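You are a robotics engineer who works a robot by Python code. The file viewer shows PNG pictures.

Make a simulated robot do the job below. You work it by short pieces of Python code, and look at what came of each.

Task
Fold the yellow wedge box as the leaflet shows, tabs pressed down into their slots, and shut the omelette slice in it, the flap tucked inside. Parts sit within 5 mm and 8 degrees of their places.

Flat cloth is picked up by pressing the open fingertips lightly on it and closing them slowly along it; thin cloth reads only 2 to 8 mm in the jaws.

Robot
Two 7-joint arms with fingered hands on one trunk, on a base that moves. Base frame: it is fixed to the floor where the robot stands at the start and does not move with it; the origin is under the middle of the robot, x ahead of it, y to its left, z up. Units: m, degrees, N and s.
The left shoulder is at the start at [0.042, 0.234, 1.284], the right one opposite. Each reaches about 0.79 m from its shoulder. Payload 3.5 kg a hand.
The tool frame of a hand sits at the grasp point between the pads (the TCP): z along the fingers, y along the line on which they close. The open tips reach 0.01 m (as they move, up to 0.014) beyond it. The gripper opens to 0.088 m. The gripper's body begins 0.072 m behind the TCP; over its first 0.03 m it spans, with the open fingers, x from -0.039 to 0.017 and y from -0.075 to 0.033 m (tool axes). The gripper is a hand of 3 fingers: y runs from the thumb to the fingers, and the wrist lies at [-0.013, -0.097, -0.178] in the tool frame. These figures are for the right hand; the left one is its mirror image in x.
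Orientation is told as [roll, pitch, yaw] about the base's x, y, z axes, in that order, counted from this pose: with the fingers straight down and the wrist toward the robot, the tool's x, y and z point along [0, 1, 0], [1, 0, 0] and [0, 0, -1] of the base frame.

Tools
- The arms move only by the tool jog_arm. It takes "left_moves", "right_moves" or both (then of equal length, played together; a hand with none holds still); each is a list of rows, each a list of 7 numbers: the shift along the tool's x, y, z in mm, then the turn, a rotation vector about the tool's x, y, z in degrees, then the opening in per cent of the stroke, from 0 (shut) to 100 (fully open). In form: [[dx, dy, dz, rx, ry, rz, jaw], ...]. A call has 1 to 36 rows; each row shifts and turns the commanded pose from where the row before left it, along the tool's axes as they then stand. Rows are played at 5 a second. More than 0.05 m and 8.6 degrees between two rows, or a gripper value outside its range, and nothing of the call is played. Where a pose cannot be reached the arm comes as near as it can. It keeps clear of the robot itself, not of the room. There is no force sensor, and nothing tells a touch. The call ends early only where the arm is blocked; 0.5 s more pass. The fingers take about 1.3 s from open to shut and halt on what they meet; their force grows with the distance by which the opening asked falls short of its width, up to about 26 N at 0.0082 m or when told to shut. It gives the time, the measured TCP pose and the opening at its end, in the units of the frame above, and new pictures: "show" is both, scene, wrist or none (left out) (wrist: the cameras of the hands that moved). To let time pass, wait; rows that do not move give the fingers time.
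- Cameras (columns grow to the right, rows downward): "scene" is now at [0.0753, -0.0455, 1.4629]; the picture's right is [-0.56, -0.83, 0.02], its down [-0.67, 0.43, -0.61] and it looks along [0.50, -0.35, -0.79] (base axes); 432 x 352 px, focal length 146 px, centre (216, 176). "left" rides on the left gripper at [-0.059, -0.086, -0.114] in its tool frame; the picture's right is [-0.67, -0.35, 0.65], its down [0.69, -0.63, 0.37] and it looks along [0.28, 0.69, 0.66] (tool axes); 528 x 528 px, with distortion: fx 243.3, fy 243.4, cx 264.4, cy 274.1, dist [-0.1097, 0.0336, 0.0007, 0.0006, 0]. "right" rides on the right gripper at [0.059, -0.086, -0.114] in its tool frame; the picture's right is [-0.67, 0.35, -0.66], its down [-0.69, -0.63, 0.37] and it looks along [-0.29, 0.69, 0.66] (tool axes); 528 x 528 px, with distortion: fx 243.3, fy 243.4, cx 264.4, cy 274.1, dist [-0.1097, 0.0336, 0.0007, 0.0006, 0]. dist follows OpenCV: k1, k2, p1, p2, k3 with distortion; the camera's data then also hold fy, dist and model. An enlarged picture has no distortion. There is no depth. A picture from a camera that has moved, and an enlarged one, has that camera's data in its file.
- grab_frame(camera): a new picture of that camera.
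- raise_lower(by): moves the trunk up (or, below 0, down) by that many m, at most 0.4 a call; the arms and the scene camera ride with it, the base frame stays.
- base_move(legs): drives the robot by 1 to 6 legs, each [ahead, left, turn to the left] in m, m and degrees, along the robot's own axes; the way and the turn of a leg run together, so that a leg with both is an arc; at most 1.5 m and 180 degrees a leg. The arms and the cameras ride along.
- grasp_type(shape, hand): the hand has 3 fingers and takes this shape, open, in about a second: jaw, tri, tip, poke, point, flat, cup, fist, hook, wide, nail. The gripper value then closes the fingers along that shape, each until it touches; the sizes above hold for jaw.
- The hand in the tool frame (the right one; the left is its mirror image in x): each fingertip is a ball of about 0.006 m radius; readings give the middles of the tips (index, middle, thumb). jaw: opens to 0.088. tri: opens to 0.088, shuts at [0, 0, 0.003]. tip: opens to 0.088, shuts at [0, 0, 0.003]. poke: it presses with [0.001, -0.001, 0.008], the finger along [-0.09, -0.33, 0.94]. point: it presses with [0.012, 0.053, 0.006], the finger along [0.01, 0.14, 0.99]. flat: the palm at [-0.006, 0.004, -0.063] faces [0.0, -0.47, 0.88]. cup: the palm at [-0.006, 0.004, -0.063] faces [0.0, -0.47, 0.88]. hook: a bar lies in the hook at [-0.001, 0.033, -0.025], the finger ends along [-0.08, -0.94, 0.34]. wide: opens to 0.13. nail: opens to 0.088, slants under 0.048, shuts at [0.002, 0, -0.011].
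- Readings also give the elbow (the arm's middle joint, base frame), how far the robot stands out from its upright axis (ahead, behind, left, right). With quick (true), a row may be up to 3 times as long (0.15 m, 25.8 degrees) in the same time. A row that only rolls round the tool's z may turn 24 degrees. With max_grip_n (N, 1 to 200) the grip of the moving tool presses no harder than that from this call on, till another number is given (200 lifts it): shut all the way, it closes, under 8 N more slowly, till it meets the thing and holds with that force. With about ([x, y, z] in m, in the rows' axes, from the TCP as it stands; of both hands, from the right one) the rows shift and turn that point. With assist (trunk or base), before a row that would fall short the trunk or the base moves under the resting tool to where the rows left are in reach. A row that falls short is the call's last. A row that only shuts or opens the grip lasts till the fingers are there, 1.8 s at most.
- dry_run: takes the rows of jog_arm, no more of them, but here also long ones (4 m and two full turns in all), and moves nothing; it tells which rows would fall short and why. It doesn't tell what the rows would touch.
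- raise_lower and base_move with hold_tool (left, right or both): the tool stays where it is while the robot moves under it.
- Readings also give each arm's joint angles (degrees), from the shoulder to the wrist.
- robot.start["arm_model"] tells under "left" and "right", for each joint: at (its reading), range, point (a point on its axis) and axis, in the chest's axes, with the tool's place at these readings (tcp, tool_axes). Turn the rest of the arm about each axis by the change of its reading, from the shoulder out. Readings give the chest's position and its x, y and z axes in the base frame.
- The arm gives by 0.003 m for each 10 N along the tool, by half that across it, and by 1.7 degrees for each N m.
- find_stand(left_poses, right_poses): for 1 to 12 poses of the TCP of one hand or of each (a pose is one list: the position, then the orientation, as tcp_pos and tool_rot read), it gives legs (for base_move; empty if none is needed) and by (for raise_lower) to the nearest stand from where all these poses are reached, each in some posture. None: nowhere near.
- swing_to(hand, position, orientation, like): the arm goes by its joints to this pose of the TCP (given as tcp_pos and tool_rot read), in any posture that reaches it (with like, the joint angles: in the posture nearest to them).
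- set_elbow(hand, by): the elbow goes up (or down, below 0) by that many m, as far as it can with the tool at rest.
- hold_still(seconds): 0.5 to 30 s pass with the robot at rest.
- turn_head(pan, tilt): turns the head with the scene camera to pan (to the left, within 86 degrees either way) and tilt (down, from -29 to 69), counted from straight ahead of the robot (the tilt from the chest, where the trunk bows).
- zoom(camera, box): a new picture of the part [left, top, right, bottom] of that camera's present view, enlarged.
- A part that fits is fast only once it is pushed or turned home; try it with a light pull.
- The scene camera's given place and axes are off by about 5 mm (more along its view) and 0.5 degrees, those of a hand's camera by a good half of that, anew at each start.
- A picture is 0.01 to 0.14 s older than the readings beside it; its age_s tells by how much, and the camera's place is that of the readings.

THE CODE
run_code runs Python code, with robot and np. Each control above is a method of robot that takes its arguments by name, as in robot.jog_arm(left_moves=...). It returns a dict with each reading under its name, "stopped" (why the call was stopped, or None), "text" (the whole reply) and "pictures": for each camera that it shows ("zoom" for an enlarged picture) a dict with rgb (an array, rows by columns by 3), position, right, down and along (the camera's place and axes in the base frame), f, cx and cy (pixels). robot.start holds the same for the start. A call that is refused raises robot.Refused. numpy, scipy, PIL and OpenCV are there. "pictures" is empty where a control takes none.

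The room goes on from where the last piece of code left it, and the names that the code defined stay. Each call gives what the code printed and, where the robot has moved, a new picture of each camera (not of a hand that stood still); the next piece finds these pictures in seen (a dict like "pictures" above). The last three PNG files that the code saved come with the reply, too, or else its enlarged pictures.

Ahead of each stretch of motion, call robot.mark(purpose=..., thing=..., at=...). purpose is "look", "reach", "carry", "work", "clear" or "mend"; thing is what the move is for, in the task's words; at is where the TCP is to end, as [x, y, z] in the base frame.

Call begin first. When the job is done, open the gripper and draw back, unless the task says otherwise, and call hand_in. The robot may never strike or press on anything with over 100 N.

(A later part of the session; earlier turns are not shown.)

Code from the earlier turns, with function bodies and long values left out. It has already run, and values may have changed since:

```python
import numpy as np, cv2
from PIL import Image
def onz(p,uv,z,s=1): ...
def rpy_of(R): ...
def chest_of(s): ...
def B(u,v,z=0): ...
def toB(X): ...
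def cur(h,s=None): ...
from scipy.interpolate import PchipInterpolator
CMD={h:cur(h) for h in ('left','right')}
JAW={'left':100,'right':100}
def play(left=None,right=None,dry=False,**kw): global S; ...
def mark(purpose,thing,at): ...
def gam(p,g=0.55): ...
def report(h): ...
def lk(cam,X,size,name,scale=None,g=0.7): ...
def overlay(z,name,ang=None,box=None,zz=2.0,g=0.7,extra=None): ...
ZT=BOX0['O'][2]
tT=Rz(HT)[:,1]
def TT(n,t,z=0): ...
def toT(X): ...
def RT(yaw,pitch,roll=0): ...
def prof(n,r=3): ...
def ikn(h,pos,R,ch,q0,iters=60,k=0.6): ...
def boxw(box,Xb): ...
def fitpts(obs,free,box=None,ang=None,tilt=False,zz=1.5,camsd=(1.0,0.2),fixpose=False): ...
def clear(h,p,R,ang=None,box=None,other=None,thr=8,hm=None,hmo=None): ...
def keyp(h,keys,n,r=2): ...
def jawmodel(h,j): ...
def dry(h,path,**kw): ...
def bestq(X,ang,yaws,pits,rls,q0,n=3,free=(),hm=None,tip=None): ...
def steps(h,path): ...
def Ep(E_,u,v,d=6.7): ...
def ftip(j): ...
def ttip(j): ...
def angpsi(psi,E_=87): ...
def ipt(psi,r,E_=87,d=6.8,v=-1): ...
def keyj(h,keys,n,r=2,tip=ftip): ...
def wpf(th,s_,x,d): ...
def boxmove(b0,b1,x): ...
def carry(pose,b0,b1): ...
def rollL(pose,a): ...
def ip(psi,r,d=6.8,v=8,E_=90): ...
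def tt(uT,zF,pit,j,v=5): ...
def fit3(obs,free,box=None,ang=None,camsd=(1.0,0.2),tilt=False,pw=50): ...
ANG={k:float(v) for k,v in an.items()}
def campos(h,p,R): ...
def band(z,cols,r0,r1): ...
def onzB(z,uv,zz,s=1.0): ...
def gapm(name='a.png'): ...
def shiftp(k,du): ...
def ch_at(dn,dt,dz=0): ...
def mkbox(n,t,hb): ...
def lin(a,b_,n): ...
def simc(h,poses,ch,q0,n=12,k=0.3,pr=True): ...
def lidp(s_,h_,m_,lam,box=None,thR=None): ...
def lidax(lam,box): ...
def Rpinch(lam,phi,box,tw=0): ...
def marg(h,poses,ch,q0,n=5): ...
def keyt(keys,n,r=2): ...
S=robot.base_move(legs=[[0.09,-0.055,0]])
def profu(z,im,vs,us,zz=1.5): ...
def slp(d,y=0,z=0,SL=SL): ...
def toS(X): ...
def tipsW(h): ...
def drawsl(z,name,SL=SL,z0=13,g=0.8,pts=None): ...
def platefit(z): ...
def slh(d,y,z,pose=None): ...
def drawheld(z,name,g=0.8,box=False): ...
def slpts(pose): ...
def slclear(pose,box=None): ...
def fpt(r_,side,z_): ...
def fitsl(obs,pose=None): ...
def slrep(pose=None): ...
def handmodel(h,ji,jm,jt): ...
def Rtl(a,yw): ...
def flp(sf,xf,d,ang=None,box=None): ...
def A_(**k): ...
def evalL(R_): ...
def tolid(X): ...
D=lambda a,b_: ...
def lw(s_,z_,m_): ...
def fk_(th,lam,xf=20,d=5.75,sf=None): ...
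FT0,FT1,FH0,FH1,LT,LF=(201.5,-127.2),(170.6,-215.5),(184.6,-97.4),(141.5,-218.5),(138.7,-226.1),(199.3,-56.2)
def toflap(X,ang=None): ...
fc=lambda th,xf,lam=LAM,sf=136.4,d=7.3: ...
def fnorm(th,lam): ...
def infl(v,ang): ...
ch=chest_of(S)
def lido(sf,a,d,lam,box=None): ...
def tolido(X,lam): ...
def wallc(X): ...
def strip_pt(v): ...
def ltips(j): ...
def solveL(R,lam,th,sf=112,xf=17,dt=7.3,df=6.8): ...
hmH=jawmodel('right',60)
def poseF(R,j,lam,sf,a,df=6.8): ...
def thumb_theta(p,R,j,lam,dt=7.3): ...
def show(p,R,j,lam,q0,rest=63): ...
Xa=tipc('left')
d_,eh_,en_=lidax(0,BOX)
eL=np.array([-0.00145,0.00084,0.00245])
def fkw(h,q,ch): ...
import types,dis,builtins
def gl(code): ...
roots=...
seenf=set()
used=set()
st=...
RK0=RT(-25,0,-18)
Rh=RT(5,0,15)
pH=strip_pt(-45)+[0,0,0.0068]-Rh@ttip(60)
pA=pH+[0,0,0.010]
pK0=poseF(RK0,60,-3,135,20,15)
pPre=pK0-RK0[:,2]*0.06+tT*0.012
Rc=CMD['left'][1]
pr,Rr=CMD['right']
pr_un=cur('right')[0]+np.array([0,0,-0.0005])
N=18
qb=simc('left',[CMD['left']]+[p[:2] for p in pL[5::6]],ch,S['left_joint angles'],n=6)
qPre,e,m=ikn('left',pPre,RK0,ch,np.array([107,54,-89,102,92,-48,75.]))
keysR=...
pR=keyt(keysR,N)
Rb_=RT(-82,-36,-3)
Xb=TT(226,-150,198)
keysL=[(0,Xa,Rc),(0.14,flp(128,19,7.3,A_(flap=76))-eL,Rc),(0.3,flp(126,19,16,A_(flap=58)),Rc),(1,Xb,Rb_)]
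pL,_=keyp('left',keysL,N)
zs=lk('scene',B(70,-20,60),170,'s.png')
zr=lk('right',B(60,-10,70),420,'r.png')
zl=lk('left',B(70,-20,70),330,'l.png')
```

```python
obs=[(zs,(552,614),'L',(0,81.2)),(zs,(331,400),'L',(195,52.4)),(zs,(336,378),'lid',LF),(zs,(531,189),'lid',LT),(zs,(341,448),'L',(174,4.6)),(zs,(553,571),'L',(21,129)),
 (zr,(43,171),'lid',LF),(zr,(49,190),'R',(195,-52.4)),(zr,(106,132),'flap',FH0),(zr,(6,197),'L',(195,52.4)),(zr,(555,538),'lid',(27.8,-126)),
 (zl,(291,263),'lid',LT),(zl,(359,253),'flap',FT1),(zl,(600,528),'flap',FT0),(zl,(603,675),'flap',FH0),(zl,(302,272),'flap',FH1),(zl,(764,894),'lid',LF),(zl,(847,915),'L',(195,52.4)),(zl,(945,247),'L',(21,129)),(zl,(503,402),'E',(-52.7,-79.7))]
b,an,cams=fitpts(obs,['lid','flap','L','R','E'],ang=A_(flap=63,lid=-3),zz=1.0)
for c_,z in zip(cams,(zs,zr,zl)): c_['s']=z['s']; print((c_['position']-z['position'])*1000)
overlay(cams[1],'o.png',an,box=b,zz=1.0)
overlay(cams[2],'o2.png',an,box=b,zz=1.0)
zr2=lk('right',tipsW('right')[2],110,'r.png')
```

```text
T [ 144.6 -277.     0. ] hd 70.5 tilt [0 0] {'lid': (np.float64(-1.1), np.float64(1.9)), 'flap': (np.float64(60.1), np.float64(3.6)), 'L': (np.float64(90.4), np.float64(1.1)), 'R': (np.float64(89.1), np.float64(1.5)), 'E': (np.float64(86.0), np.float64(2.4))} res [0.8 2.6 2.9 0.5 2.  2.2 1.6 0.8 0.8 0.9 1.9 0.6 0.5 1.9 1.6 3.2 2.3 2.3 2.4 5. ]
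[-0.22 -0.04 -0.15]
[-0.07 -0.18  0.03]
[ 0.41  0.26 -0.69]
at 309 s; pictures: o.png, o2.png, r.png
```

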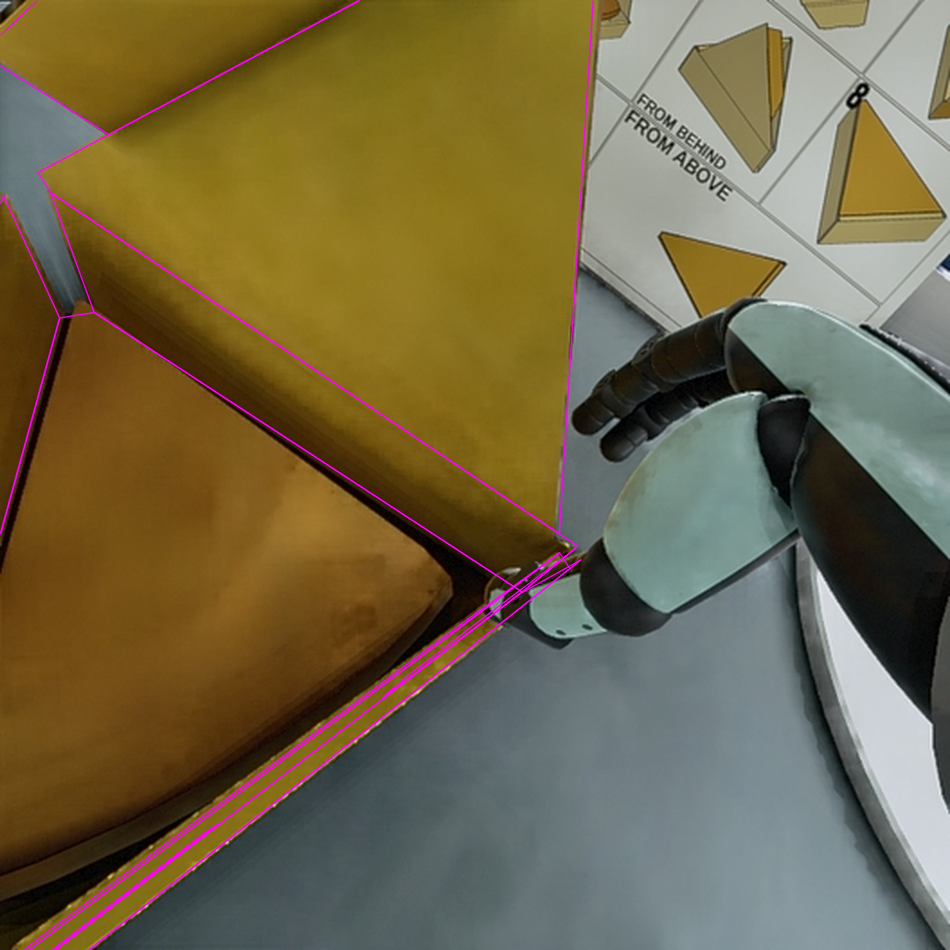

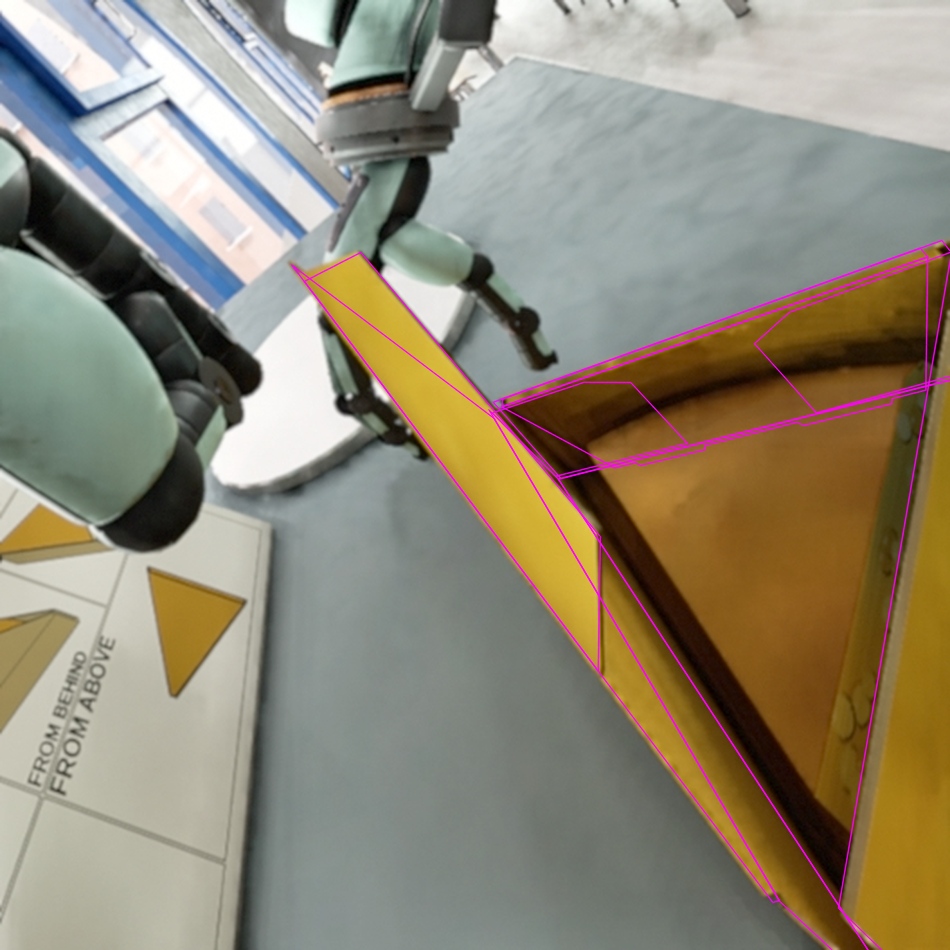

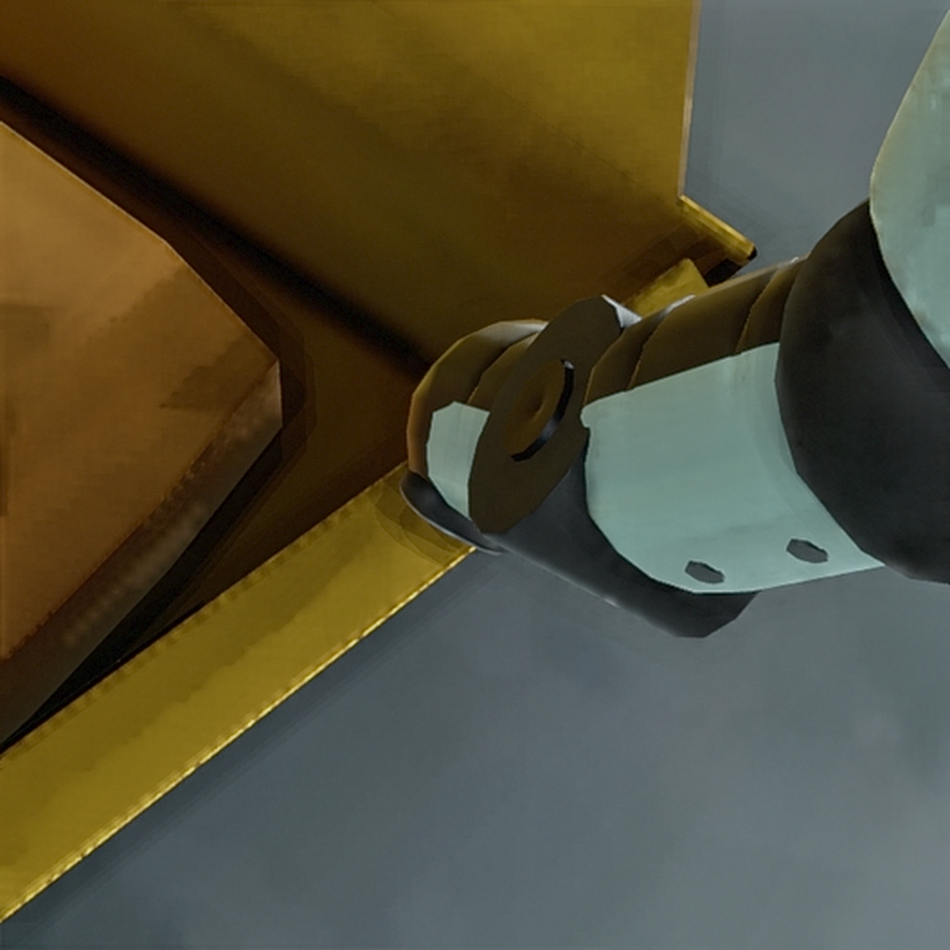

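```python
BOX=b; ANG.update(lid=-1,flap=62,L=90,R=89.3,E=86)
for uv in [(0,750),(400,468),(0,920),(470,550),(682,198),(752,252)]:
    print(uv,toB(onz(zr2,uv,ZT+0.0545,zr2['s'])).round(1))
print('thumb',toB(tipsW('right')[2]).round(1), toB(strip_pt(-45)))
zl2=lk('left',tipsW('right')[2],110,'l.png')
overlay(zl2,'o.png',zz=1.0,extra=[tipsW('right')[2]])
overlay(zr2,'o2.png',zz=1.0,extra=[tipsW('right')[2]])
```

```text
(0, 750) [  3.8 -15.7  54.5]
(400, 468) [  3.  -45.2  54.5]
(0, 920) [ -4.1 -11.5  54.5]
(470, 550) [ -4.5 -46.2  54.5]
(682, 198) [  6.8 -76.3  54.5]
(752, 252) [ -0.1 -78.7  54.5]
thumb [ -0.6 -44.9  69.7] [ -0.78 -45.    53.77]
at 309 s; pictures: l.png, o.png, o2.png
```

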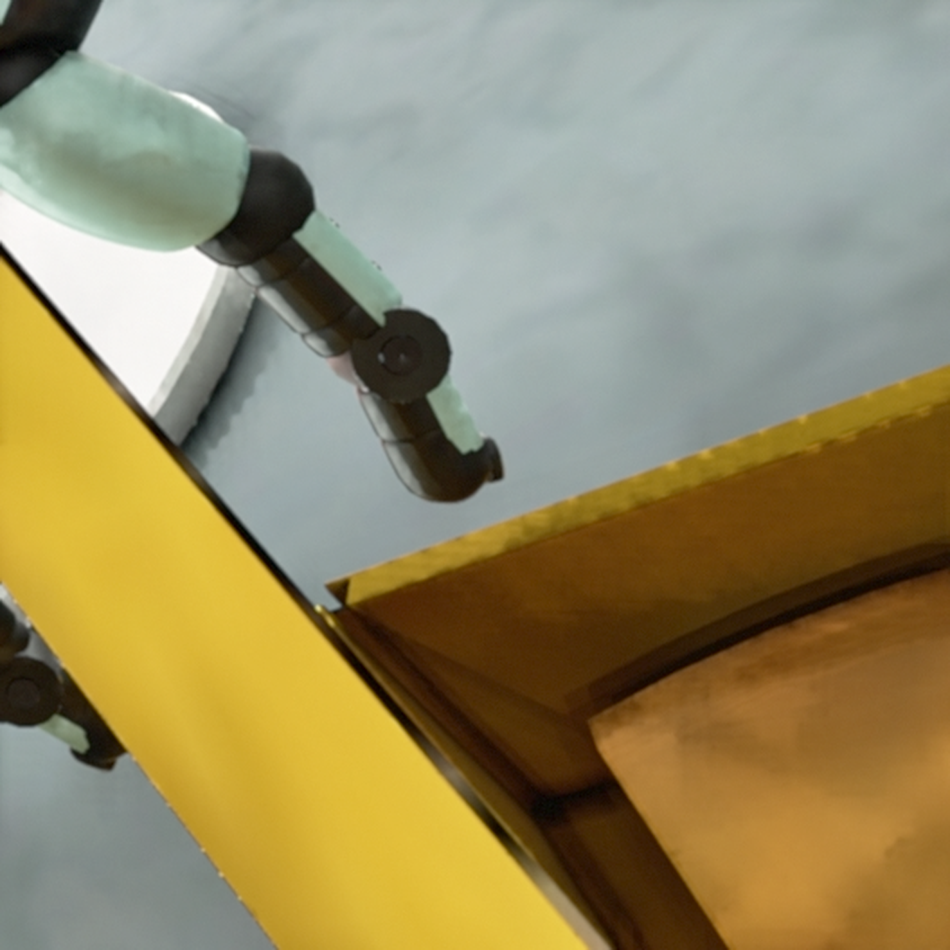

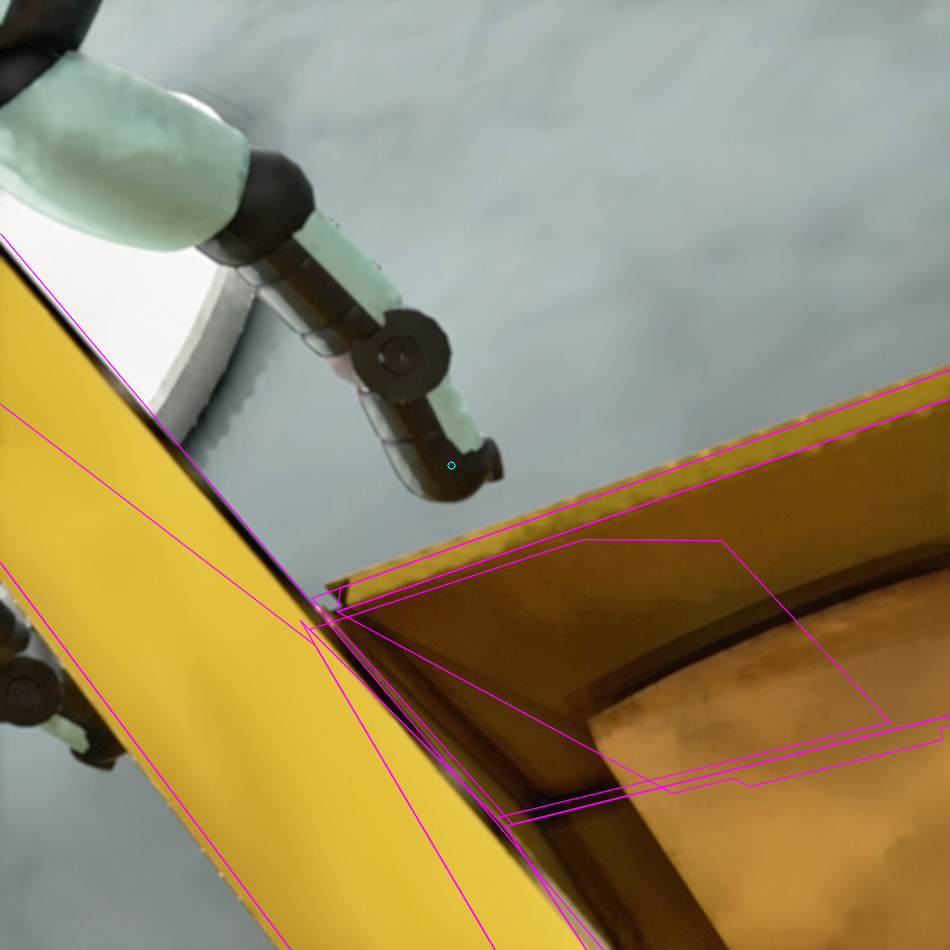

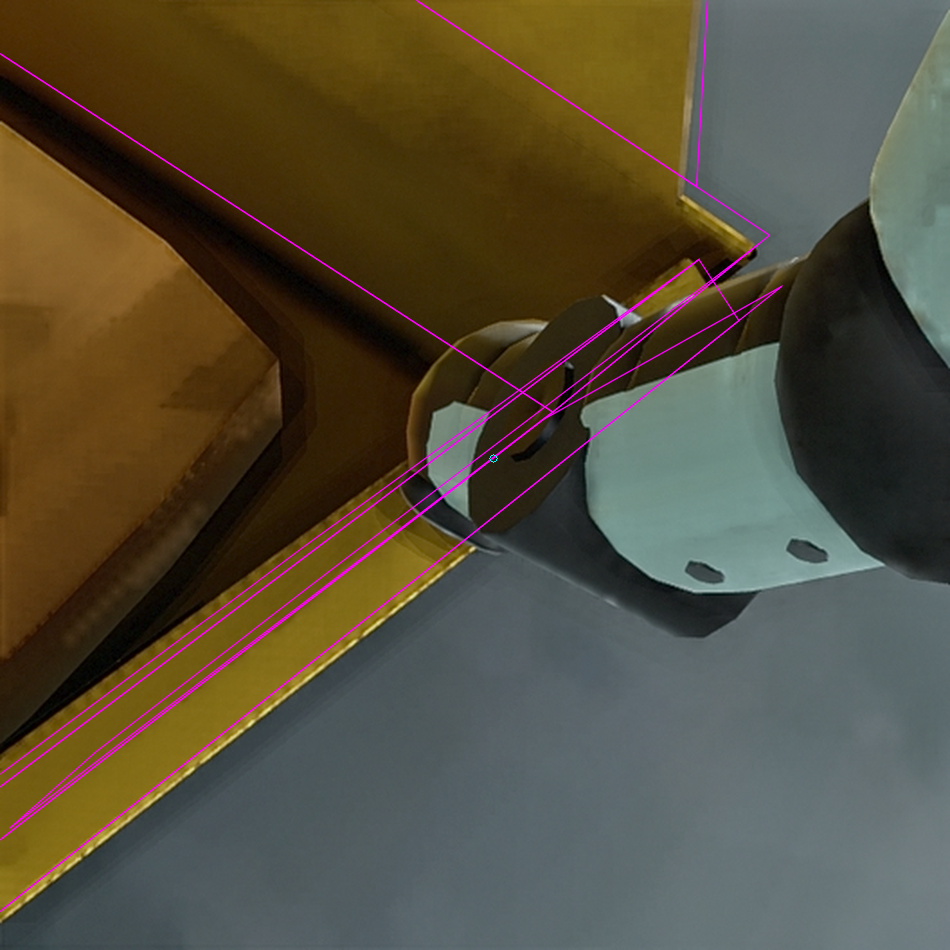

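```python
pK0=poseF(RK0,60,-1,135,20,15); pPre=pK0-RK0[:,2]*0.06+tT*0.012
qPre,e,m=ikn('left',pPre,RK0,ch,np.array([107,54,-89,102,92,-48,75.])); qb=np.array(S['left_joint angles'])
for f in np.linspace(0,1,7):
    p,R_=fkw('left',qb+(qPre-qb)*f,ch); print(round(f,2),toT(p).round(0),clear('left',p,R_,other=cur('right'),hmo=hmH,thr=25))
mark('reach','lid',pPre)
S=robot.swing_to(hand='left',position=[float(x) for x in pPre],orientation=[float(x) for x in rpy_of(RK0)],like=[float(x) for x in qPre])
print(S['stopped']); CMD['left']=(pPre,RK0)
report('left'); report('right')
if not S['stopped']:
    S=robot.grasp_type(shape='jaw',hand='left'); JAW['left']=100.
    report('left')
zs=lk('scene',B(70,-20,90),200,'s.png')
zl=lk('left',B(70,-20,90),330,'l.png')
```

```text
0.0 [ 225. -148.  206.] {}
0.17 [ 259. -173.  244.] {}
0.33 [ 286. -183.  266.] {}
0.5 [ 301. -184.  267.] {}
0.67 [ 295. -182.  250.] {}
0.83 [ 266. -180.  225.] {}
1.0 [ 215. -176.  202.] {}
None
t=311.3 left: tcpB [118.3 -32.  202.8] err [-0.3  0.6  0.4] roterr [-0.4  0.   0. ] tipB [115.8 -29.7 200.8] tips [[-1.8, -0.1, 2.4], [8.5, -3.6, -40.8], [-5.7, -3.0, -33.9]] open 0.0
    q [109.2, 60.1, -82.5, 102.2, 104.7, -55.3, 66.9] elbow [0.3192, 0.1093, 1.1823]
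t=311.3 right: tcpB [ 12.  -75.5  71.1] err [-1.2 -0.3 -1.2] roterr [ 0.6 -0.1  0. ] tipB [  29.6 -102.5   69. ] tips [[4.2, 32.0, 3.0], [-9.1, 32.2, 2.7], [0.7, -33.0, 1.9]] open 0.0511
    q [113.3, 56.6, -110.4, 109.5, -138.0, 44.2, -89.6] elbow [0.171, -0.6289, 1.1855]
t=312.2 left: tcpB [118.3 -32.1 202.9] err [-0.3  0.5  0.5] roterr [-0.4  0.   0. ] tipB [109.  -74.5 200.1] tips [[-3.8, 45.0, 4.1], [9.0, 43.4, 4.6], [-0.1, -47.3, 2.2]] open 0.0783
    q [109.2, 60.1, -82.5, 102.2, 104.7, -55.3, 66.9] elbow [0.3192, 0.1093, 1.1823]
at 315 s; pictures: scene, left, s.png, l.png
```

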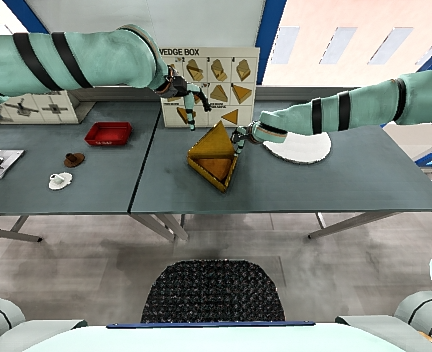

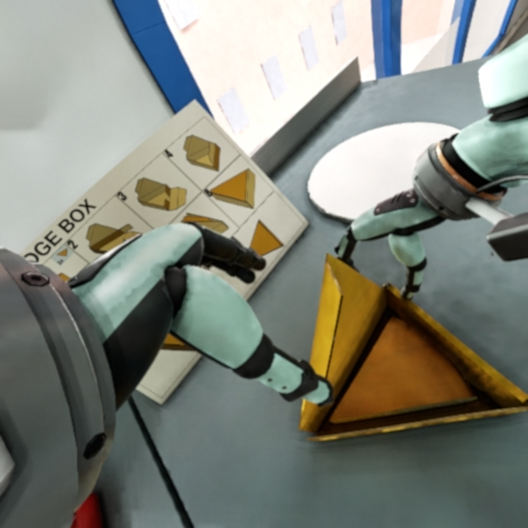

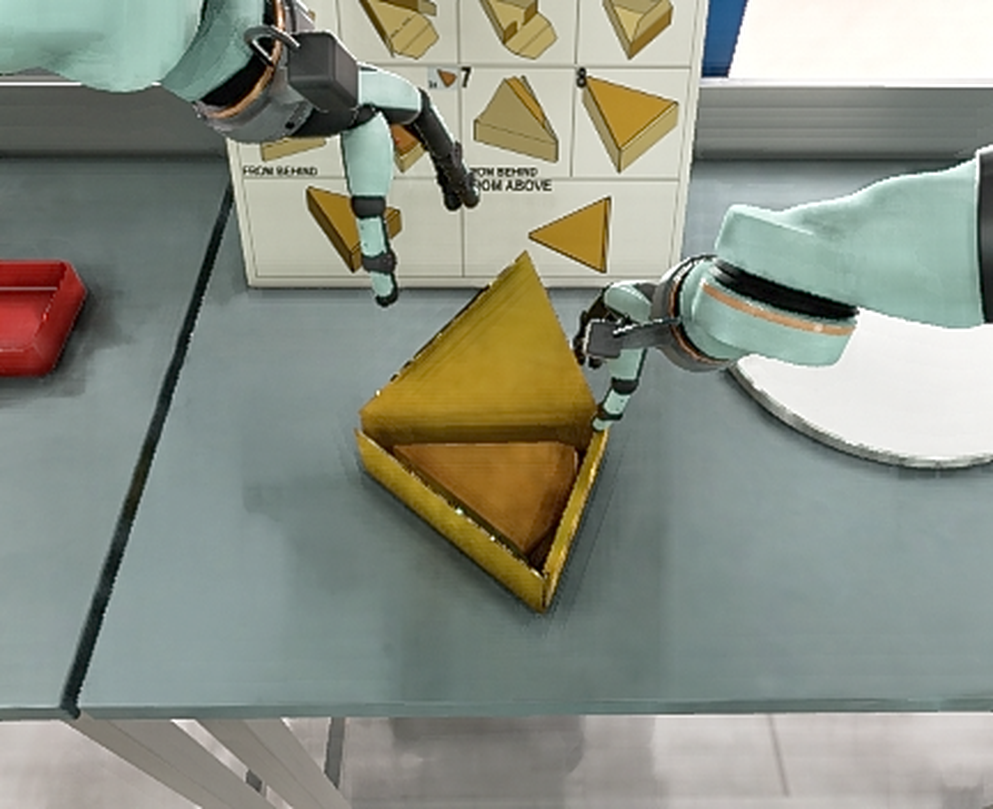

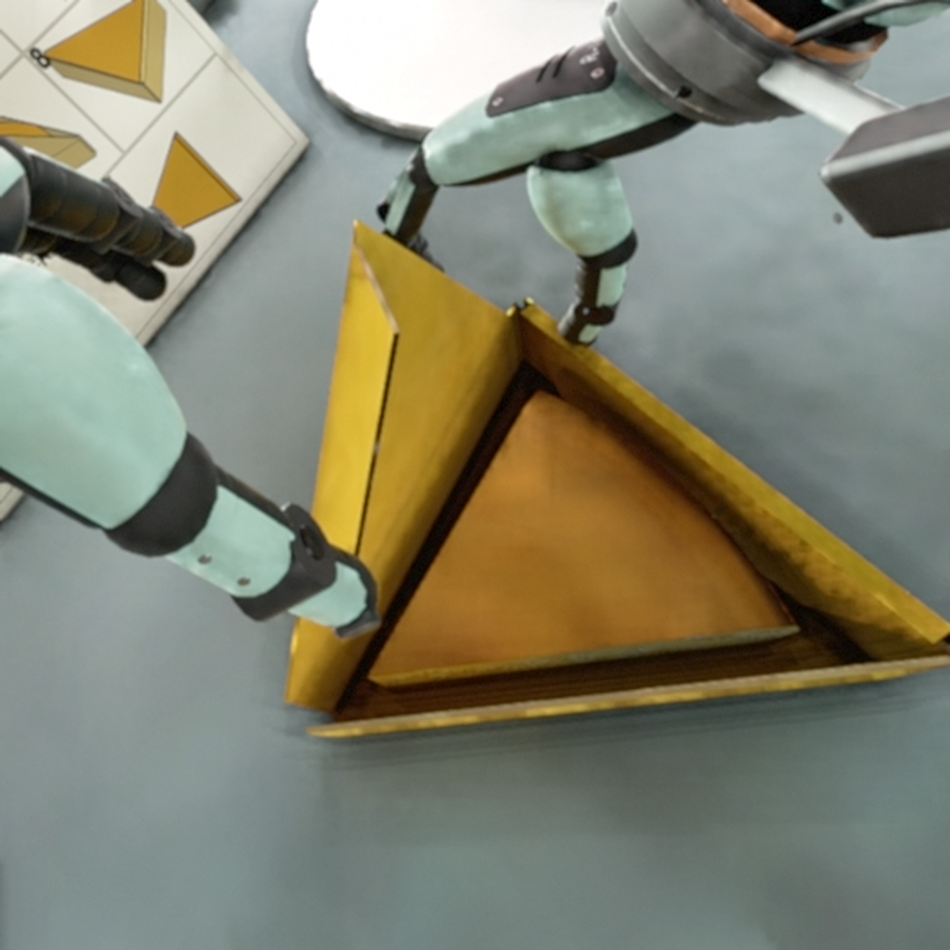

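```python
N=10
pK0=poseF(RK0,60,-1,135,20,12)
pL=keyt([(0,pPre,RK0,100),(0.6,pPre*0.35+pK0*0.65+RK0[:,1]*0.002,RK0,68),(1,pK0,RK0,60)],N)
pr,Rr=CMD['right']
pR=keyt([(0,pr,Rr,60),(0.4,pr+[0,0,-0.0085],Rr,60),(0.8,pr+[0,0,-0.0145],Rr,60),(1,pr+[0,0,-0.0145],Rr,60)],N)
print(steps('left',pL),[round(p[2]) for p in pL])
for p in pL[1::2]: print(clear('left',p[0],p[1],other=cur('right'),hm=jawmodel('left',p[2]),hmo=hmH,thr=12))
mark('reach','lid',pK0)
play(left=pL,right=pR)
print('thumbR',toB(tipsW('right')[2]).round(1),[tolido(t,-1).round(1) for t in tipsW('left')])
zl=lk('left',B(70,-20,90),300,'l.png')
zr2=lk('right',tipsW('right')[2],110,'r.png')
overlay(zl,'o.png',zz=1.0)
```

```text
(np.float64(9.2), np.float64(0.0)) [100, 93, 87, 80, 73, 68, 68, 62, 62, 60]
{}
{}
{}
{'itip-lid': 7.9, 'index-lid': 9.7, 'ttip-flap': 11.6, 'thumb-flap': 11.0}
{'itip-lid': 5.0, 'index-lid': 6.8, 'index-flap': 10.7, 'thumb-flap': 11.8}
t=318.8 left: tcpB [ 88.5 -31.6 145.5] err [0.9 0.4 0. ] roterr [-0.4  0.   0. ] tipB [ 79.1 -60.4 143.7] tips [[-5.5, 31.5, 3.6], [9.9, 31.9, 3.1], [0.2, -33.6, 2.2]] open 0.0527
    q [104.8, 54.7, -85.1, 104.2, 91.2, -51.0, 76.0] elbow [0.3309, 0.0908, 1.1583]
t=318.8 right: tcpB [ 12.3 -77.   63.3] err [-0.8 -1.9  5.5] roterr [0.7 0.3 0. ] tipB [  29.9 -104.    61. ] tips [[4.2, 32.0, 3.0], [-9.1, 32.2, 2.7], [-0.1, -33.1, 3.3]] open 0.0525
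    q [112.0, 55.8, -110.4, 108.3, -138.2, 43.5, -89.6] elbow [0.1719, -0.6274, 1.1796]
thumbR [ -0.7 -46.5  60.3] [array([139.6,  22.7,  11.4]), array([127.9,  16.3,  19.1]), array([112.6,  -2.6, -42.5])]
at 319 s; pictures: scene, right, left, l.png, r.png, o.png
```

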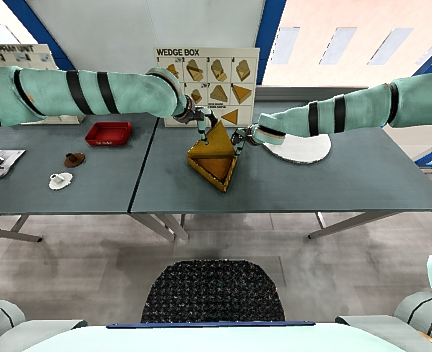

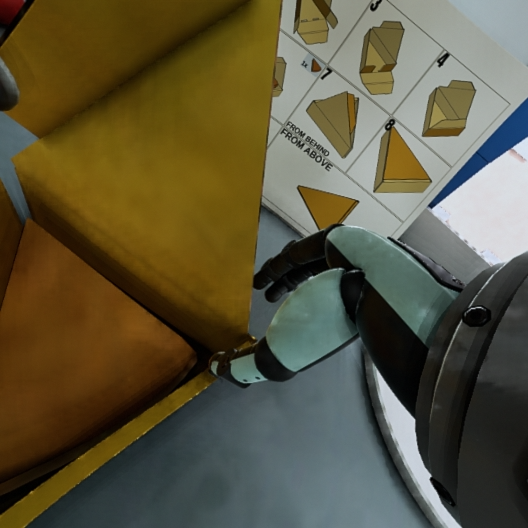

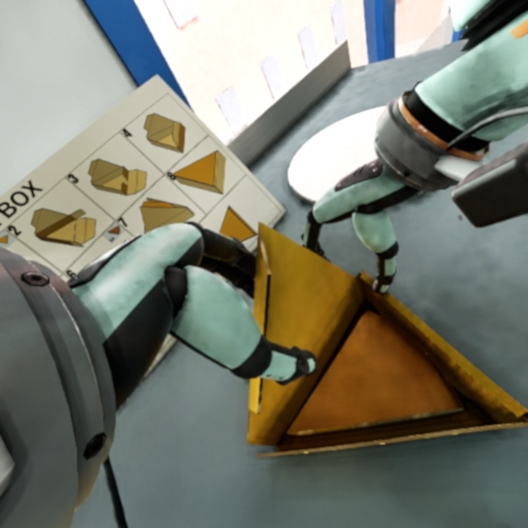

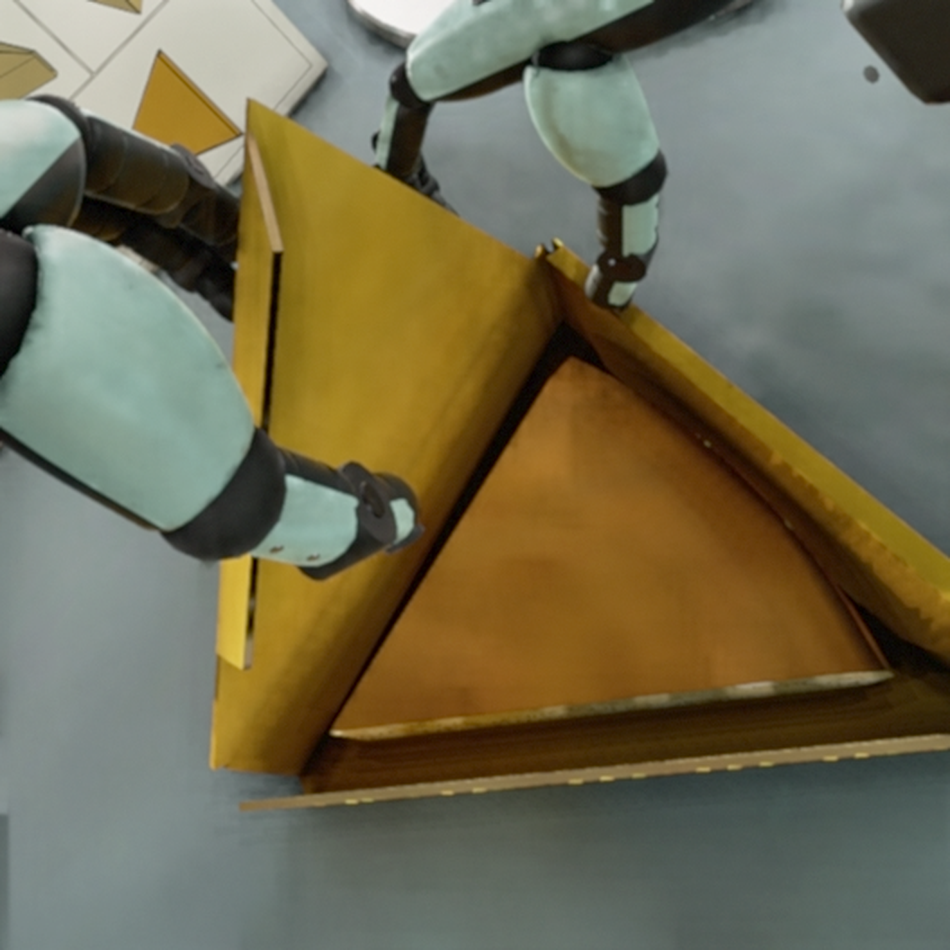

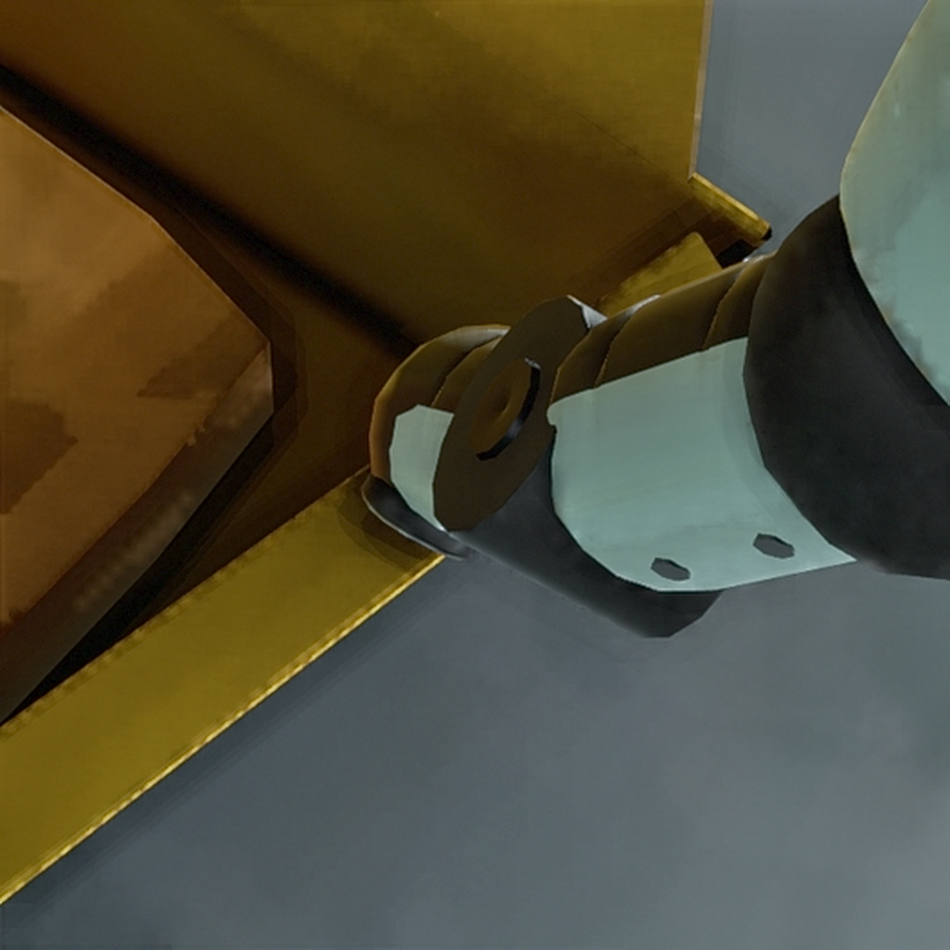

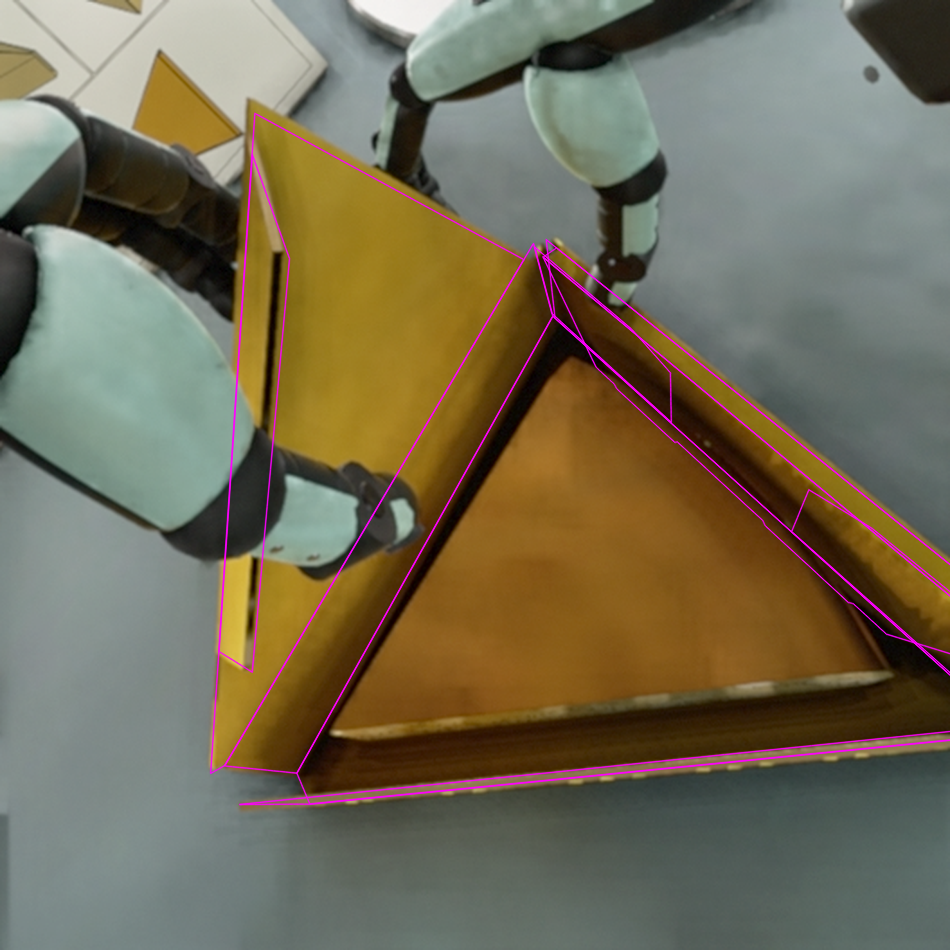

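```python
def seq(keys,n,r=2):
    "keys: (t,lam,yaw,pitch,roll,j,sf,a,df)"
    K=np.array(keys,float); ts=np.clip(K[0,0]+prof(n,r)*(K[-1,0]-K[0,0]),K[0,0],K[-1,0]); V=PchipInterpolator(K[:,0],K[:,1:])(ts)
    last=K[0,5]; out=[]; lams=[]
    for i,(lam,y_,p_,r_,j,sf,a,df) in enumerate(V):
        R_=RT(y_,p_,r_); jc=j
        if abs(j-K[-1,5])<3.9 and abs(last-K[-1,5])>=3.9: jc=K[-1,5]
        elif abs(j-last)<4: jc=last
        last=jc; out.append((poseF(R_,j,lam,sf,a,df),R_,float(jc))); lams.append(lam)
    return out,lams
keys=[(0,-1,-25,0,-18,60,135,20,12),(0.12,3,-25.5,0,-18,60,135,20,7),(0.5,31,-31,-1,-18,60,135,18,6.8),(0.72,46,-35,-4,-18,52,135,17,6.8),(1,54,-37,-9,-18,35,135,18,6.8)]
pL,lams=seq(keys,18)
print(steps('left',pL),dry('left',pL),[round(p[2]) for p in pL])
ch=chest_of(S); simc('left',[CMD['left']]+[p[:2] for p in pL[5::6]],ch,S['left_joint angles'],n=6)
for p,lam in list(zip(pL,lams))[1::1]:
    c1=clear('left',p[0],p[1],A_(lid=lam,flap=58),other=cur('right'),hm=jawmodel('left',p[2]),hmo=hmH,thr=8)
    print(round(lam),thumb_theta(p[0],p[1],p[2],lam),{k:v for k,v in c1.items() if k not in('itip-lid','mtip-lid','index-lid','middle-lid')})
o={}
for lam in range(0,96,5):
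    for k,v in clear('right',*cur('right'),A_(lid=lam,flap=62),hm=hmH,thr=30).items():
        if ('lid' in k or 'flap' in k) and (k not in o or v<o[k][0]): o[k]=(v,lam)
print(o)
```

```text
(np.float64(8.3), np.float64(1.6)) every row is in reach [60, 60, 60, 60, 60, 60, 60, 60, 60, 60, 60, 54, 54, 47, 47, 39, 35, 35]
      [104.  57. -85. 111.  89. -52.  79.] min margin 33 err 0.0 min|j6| 51 elbow [ 18. 165. 357.]
      [100.  59. -83. 120.  79. -48.  79.] min margin 24 err 0.0 min|j6| 48 elbow [ 11. 183. 340.]
      [ 94.  60. -81. 122.  67. -45.  81.] min margin 22 err 0.0 min|j6| 45 elbow [  8. 191. 315.]
1 (95, 115, np.float64(44.7)) {}
3 (93, 117, np.float64(46.3)) {'index-flap': 7.9}
7 (89, 119, np.float64(46.3)) {}
11 (85, 121, np.float64(46.1)) {}
16 (79, 124, np.float64(45.9)) {}
21 (74, 126, np.float64(45.8)) {}
26 (68, 128, np.float64(45.7)) {}
31 (63, 130, np.float64(45.6)) {}
36 (58, 131, np.float64(45.1)) {}
40 (54, 132, np.float64(44.2)) {}
44 (52, 133, np.float64(40.2)) {}
47 (51, 133, np.float64(38.9)) {}
50 (52, 133, np.float64(34.7)) {'ttip-flap': 6.5}
52 (52, 133, np.float64(32.9)) {'ttip-flap': 5.3}
53 (55, 133, np.float64(27.5)) {'ttip-flap': 1.5, 'thumb-flap': 7.9}
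54 (59, 134, np.float64(24.0)) {'ttip-flap': -0.3, 'thumb-flap': 6.2}
54 (61, 133, np.float64(23.2)) {'ttip-flap': -0.8, 'thumb-flap': 5.6}
{'itip-lid': (25.1, 0), 'index-lid': (25.5, 0), 'mtip-lid': (26.1, 0), 'middle-lid': (28.3, 0), 'ttip-lid': (2.6, 75), 'thumb-lid': (5.0, 65), 'palm-lid': (29.3, 0), 'camera-lid': (25.6, 35)}
at 319 s; pictures: scene
```

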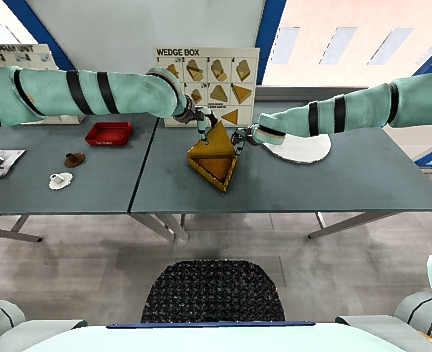

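```python
keys=[(0,-1,-25,0,-18,60,135,20,12),(0.12,3,-25.5,0,-18,60,135,20,7),(0.5,31,-31,-1,-18,60,135,18,6.8),(0.72,46,-35,-4,-18,51,135,17,6.8),(1,54,-37,-9,-18,32,135,17,6.8)]
pL,lams=seq(keys,18)
print([round(p[2]) for p in pL],thumb_theta(*pL[-1],54))
mark('work','lid',pL[-1][0])
play(left=pL+[pL[-1]])
report('right')
print([tolido(t,54).round(1) for t in tipsW('left')])
zl=lk('left',B(80,30,70),230,'l.png')
zr=lk('right',B(80,20,70),330,'r.png')
overlay(zl,'o.png',A_(lid=54,flap=65),zz=1.0)
```

```text
[60, 60, 60, 60, 60, 60, 60, 60, 60, 60, 60, 53, 53, 46, 42, 37, 32, 32] (62, 134, np.float64(21.3))
t=323.0 left: tcpB [ 58.4  38.7 115.6] err [0.8 2.8 1.2] roterr [-0.  -0.1  0.1] tipB [ 49.2  27.2 116.8] tips [[-4.6, 15.7, 2.3], [8.7, 16.9, 3.6], [0.4, -17.3, 2.9]] open 0.022
    q [94.3, 59.9, -81.4, 122.2, 67.5, -44.5, 80.9] elbow [0.3237, 0.1273, 1.1189]
t=323.0 right: tcpB [ 12.6 -76.9  63.2] err [-0.5 -1.8  5.4] roterr [0.7 0.3 0. ] tipB [  30.2 -103.9   60.9] tips [[4.2, 32.0, 3.0], [-9.1, 32.2, 2.7], [0.0, -33.5, 1.9]] open 0.052
    q [112.0, 55.8, -110.4, 108.3, -138.4, 43.5, -89.5] elbow [0.1719, -0.6274, 1.1796]
[array([141.8,  10.2,   4.5]), array([128.6,  11.8,   6.2]), array([134.1, -16.4, -14. ])]
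at 323 s; pictures: scene, left, l.png, r.png, o.png
```

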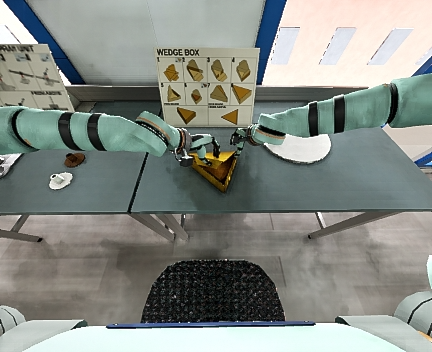

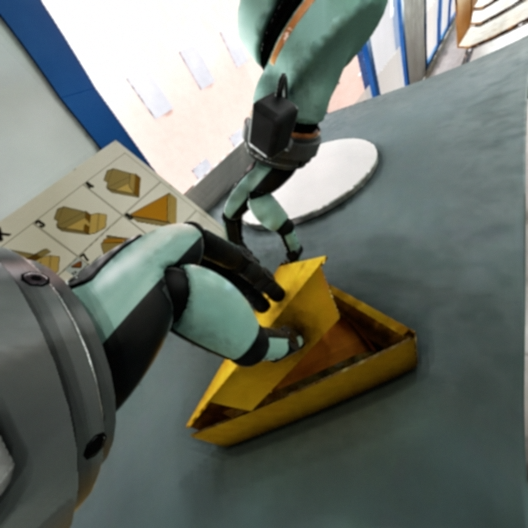

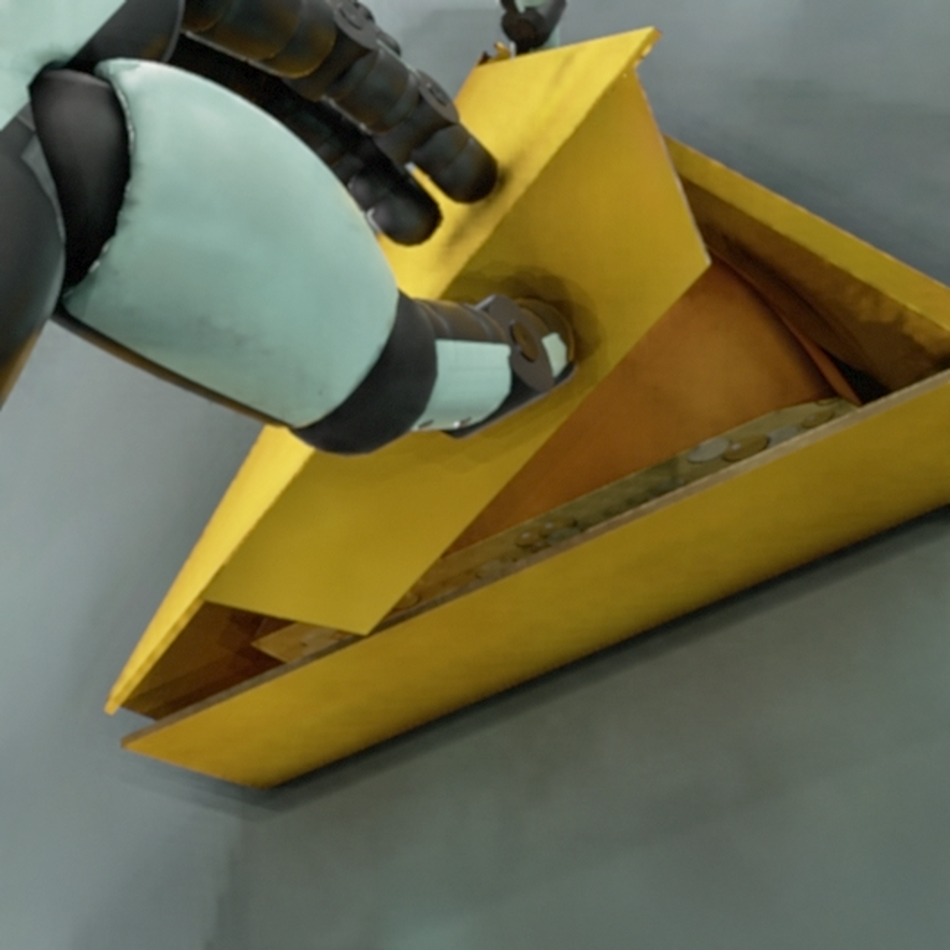

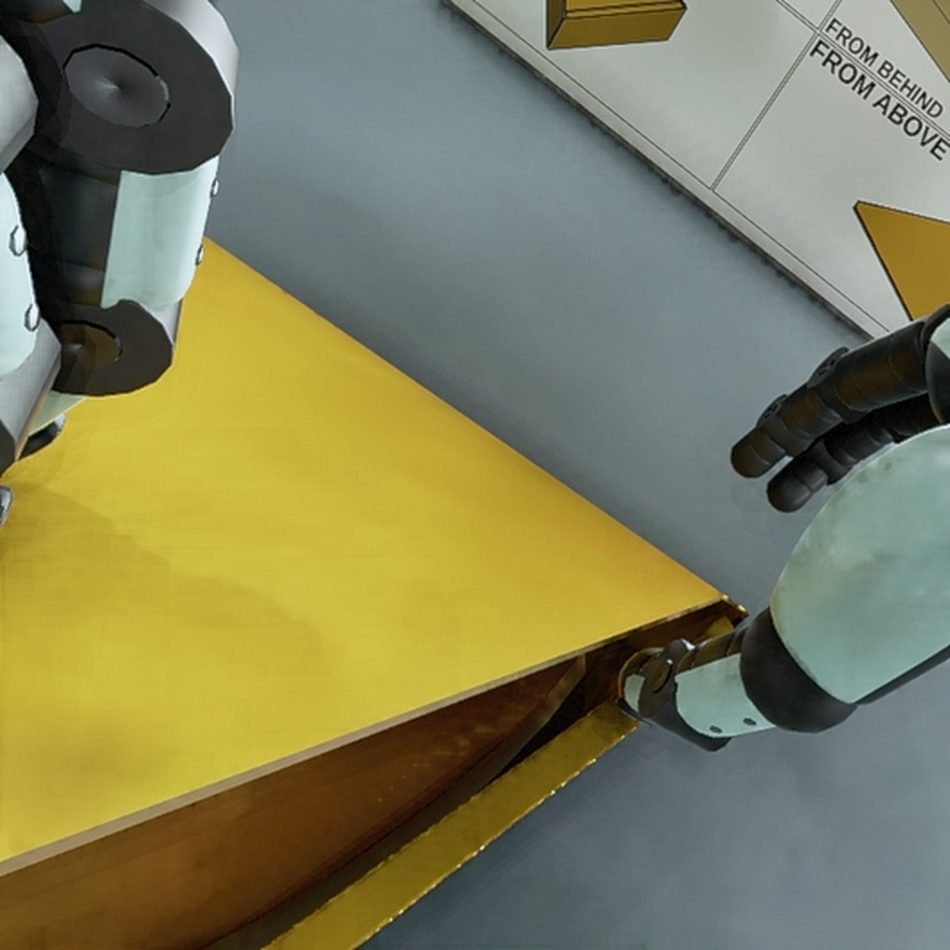

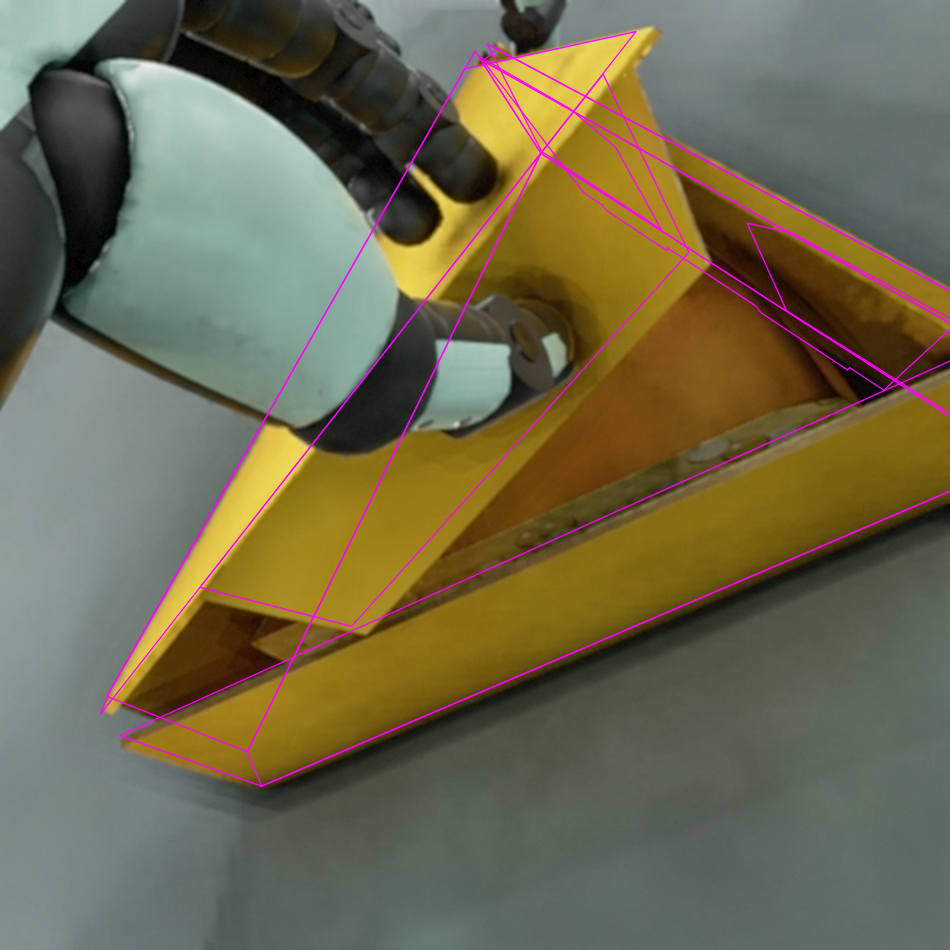

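```python
g_=robot.grab_frame(camera='right'); print(g_.get('left_fingertips'),g_.get('left_opening'),g_.get('left_tcp_pos'),S['left_tcp_pos'])
Image.fromarray(gam(g_['pictures']['right'],0.7)).resize((1056,1056),Image.LANCZOS).save('rf.png')
zs=lk('scene',B(85,25,60),90,'s.png')
overlay(zs,'o.png',A_(lid=54,flap=65),zz=1.0)
```

```text
None None None [0.3623, -0.2885, 0.9162]
at 323 s; pictures: rf.png, s.png, o.png
```

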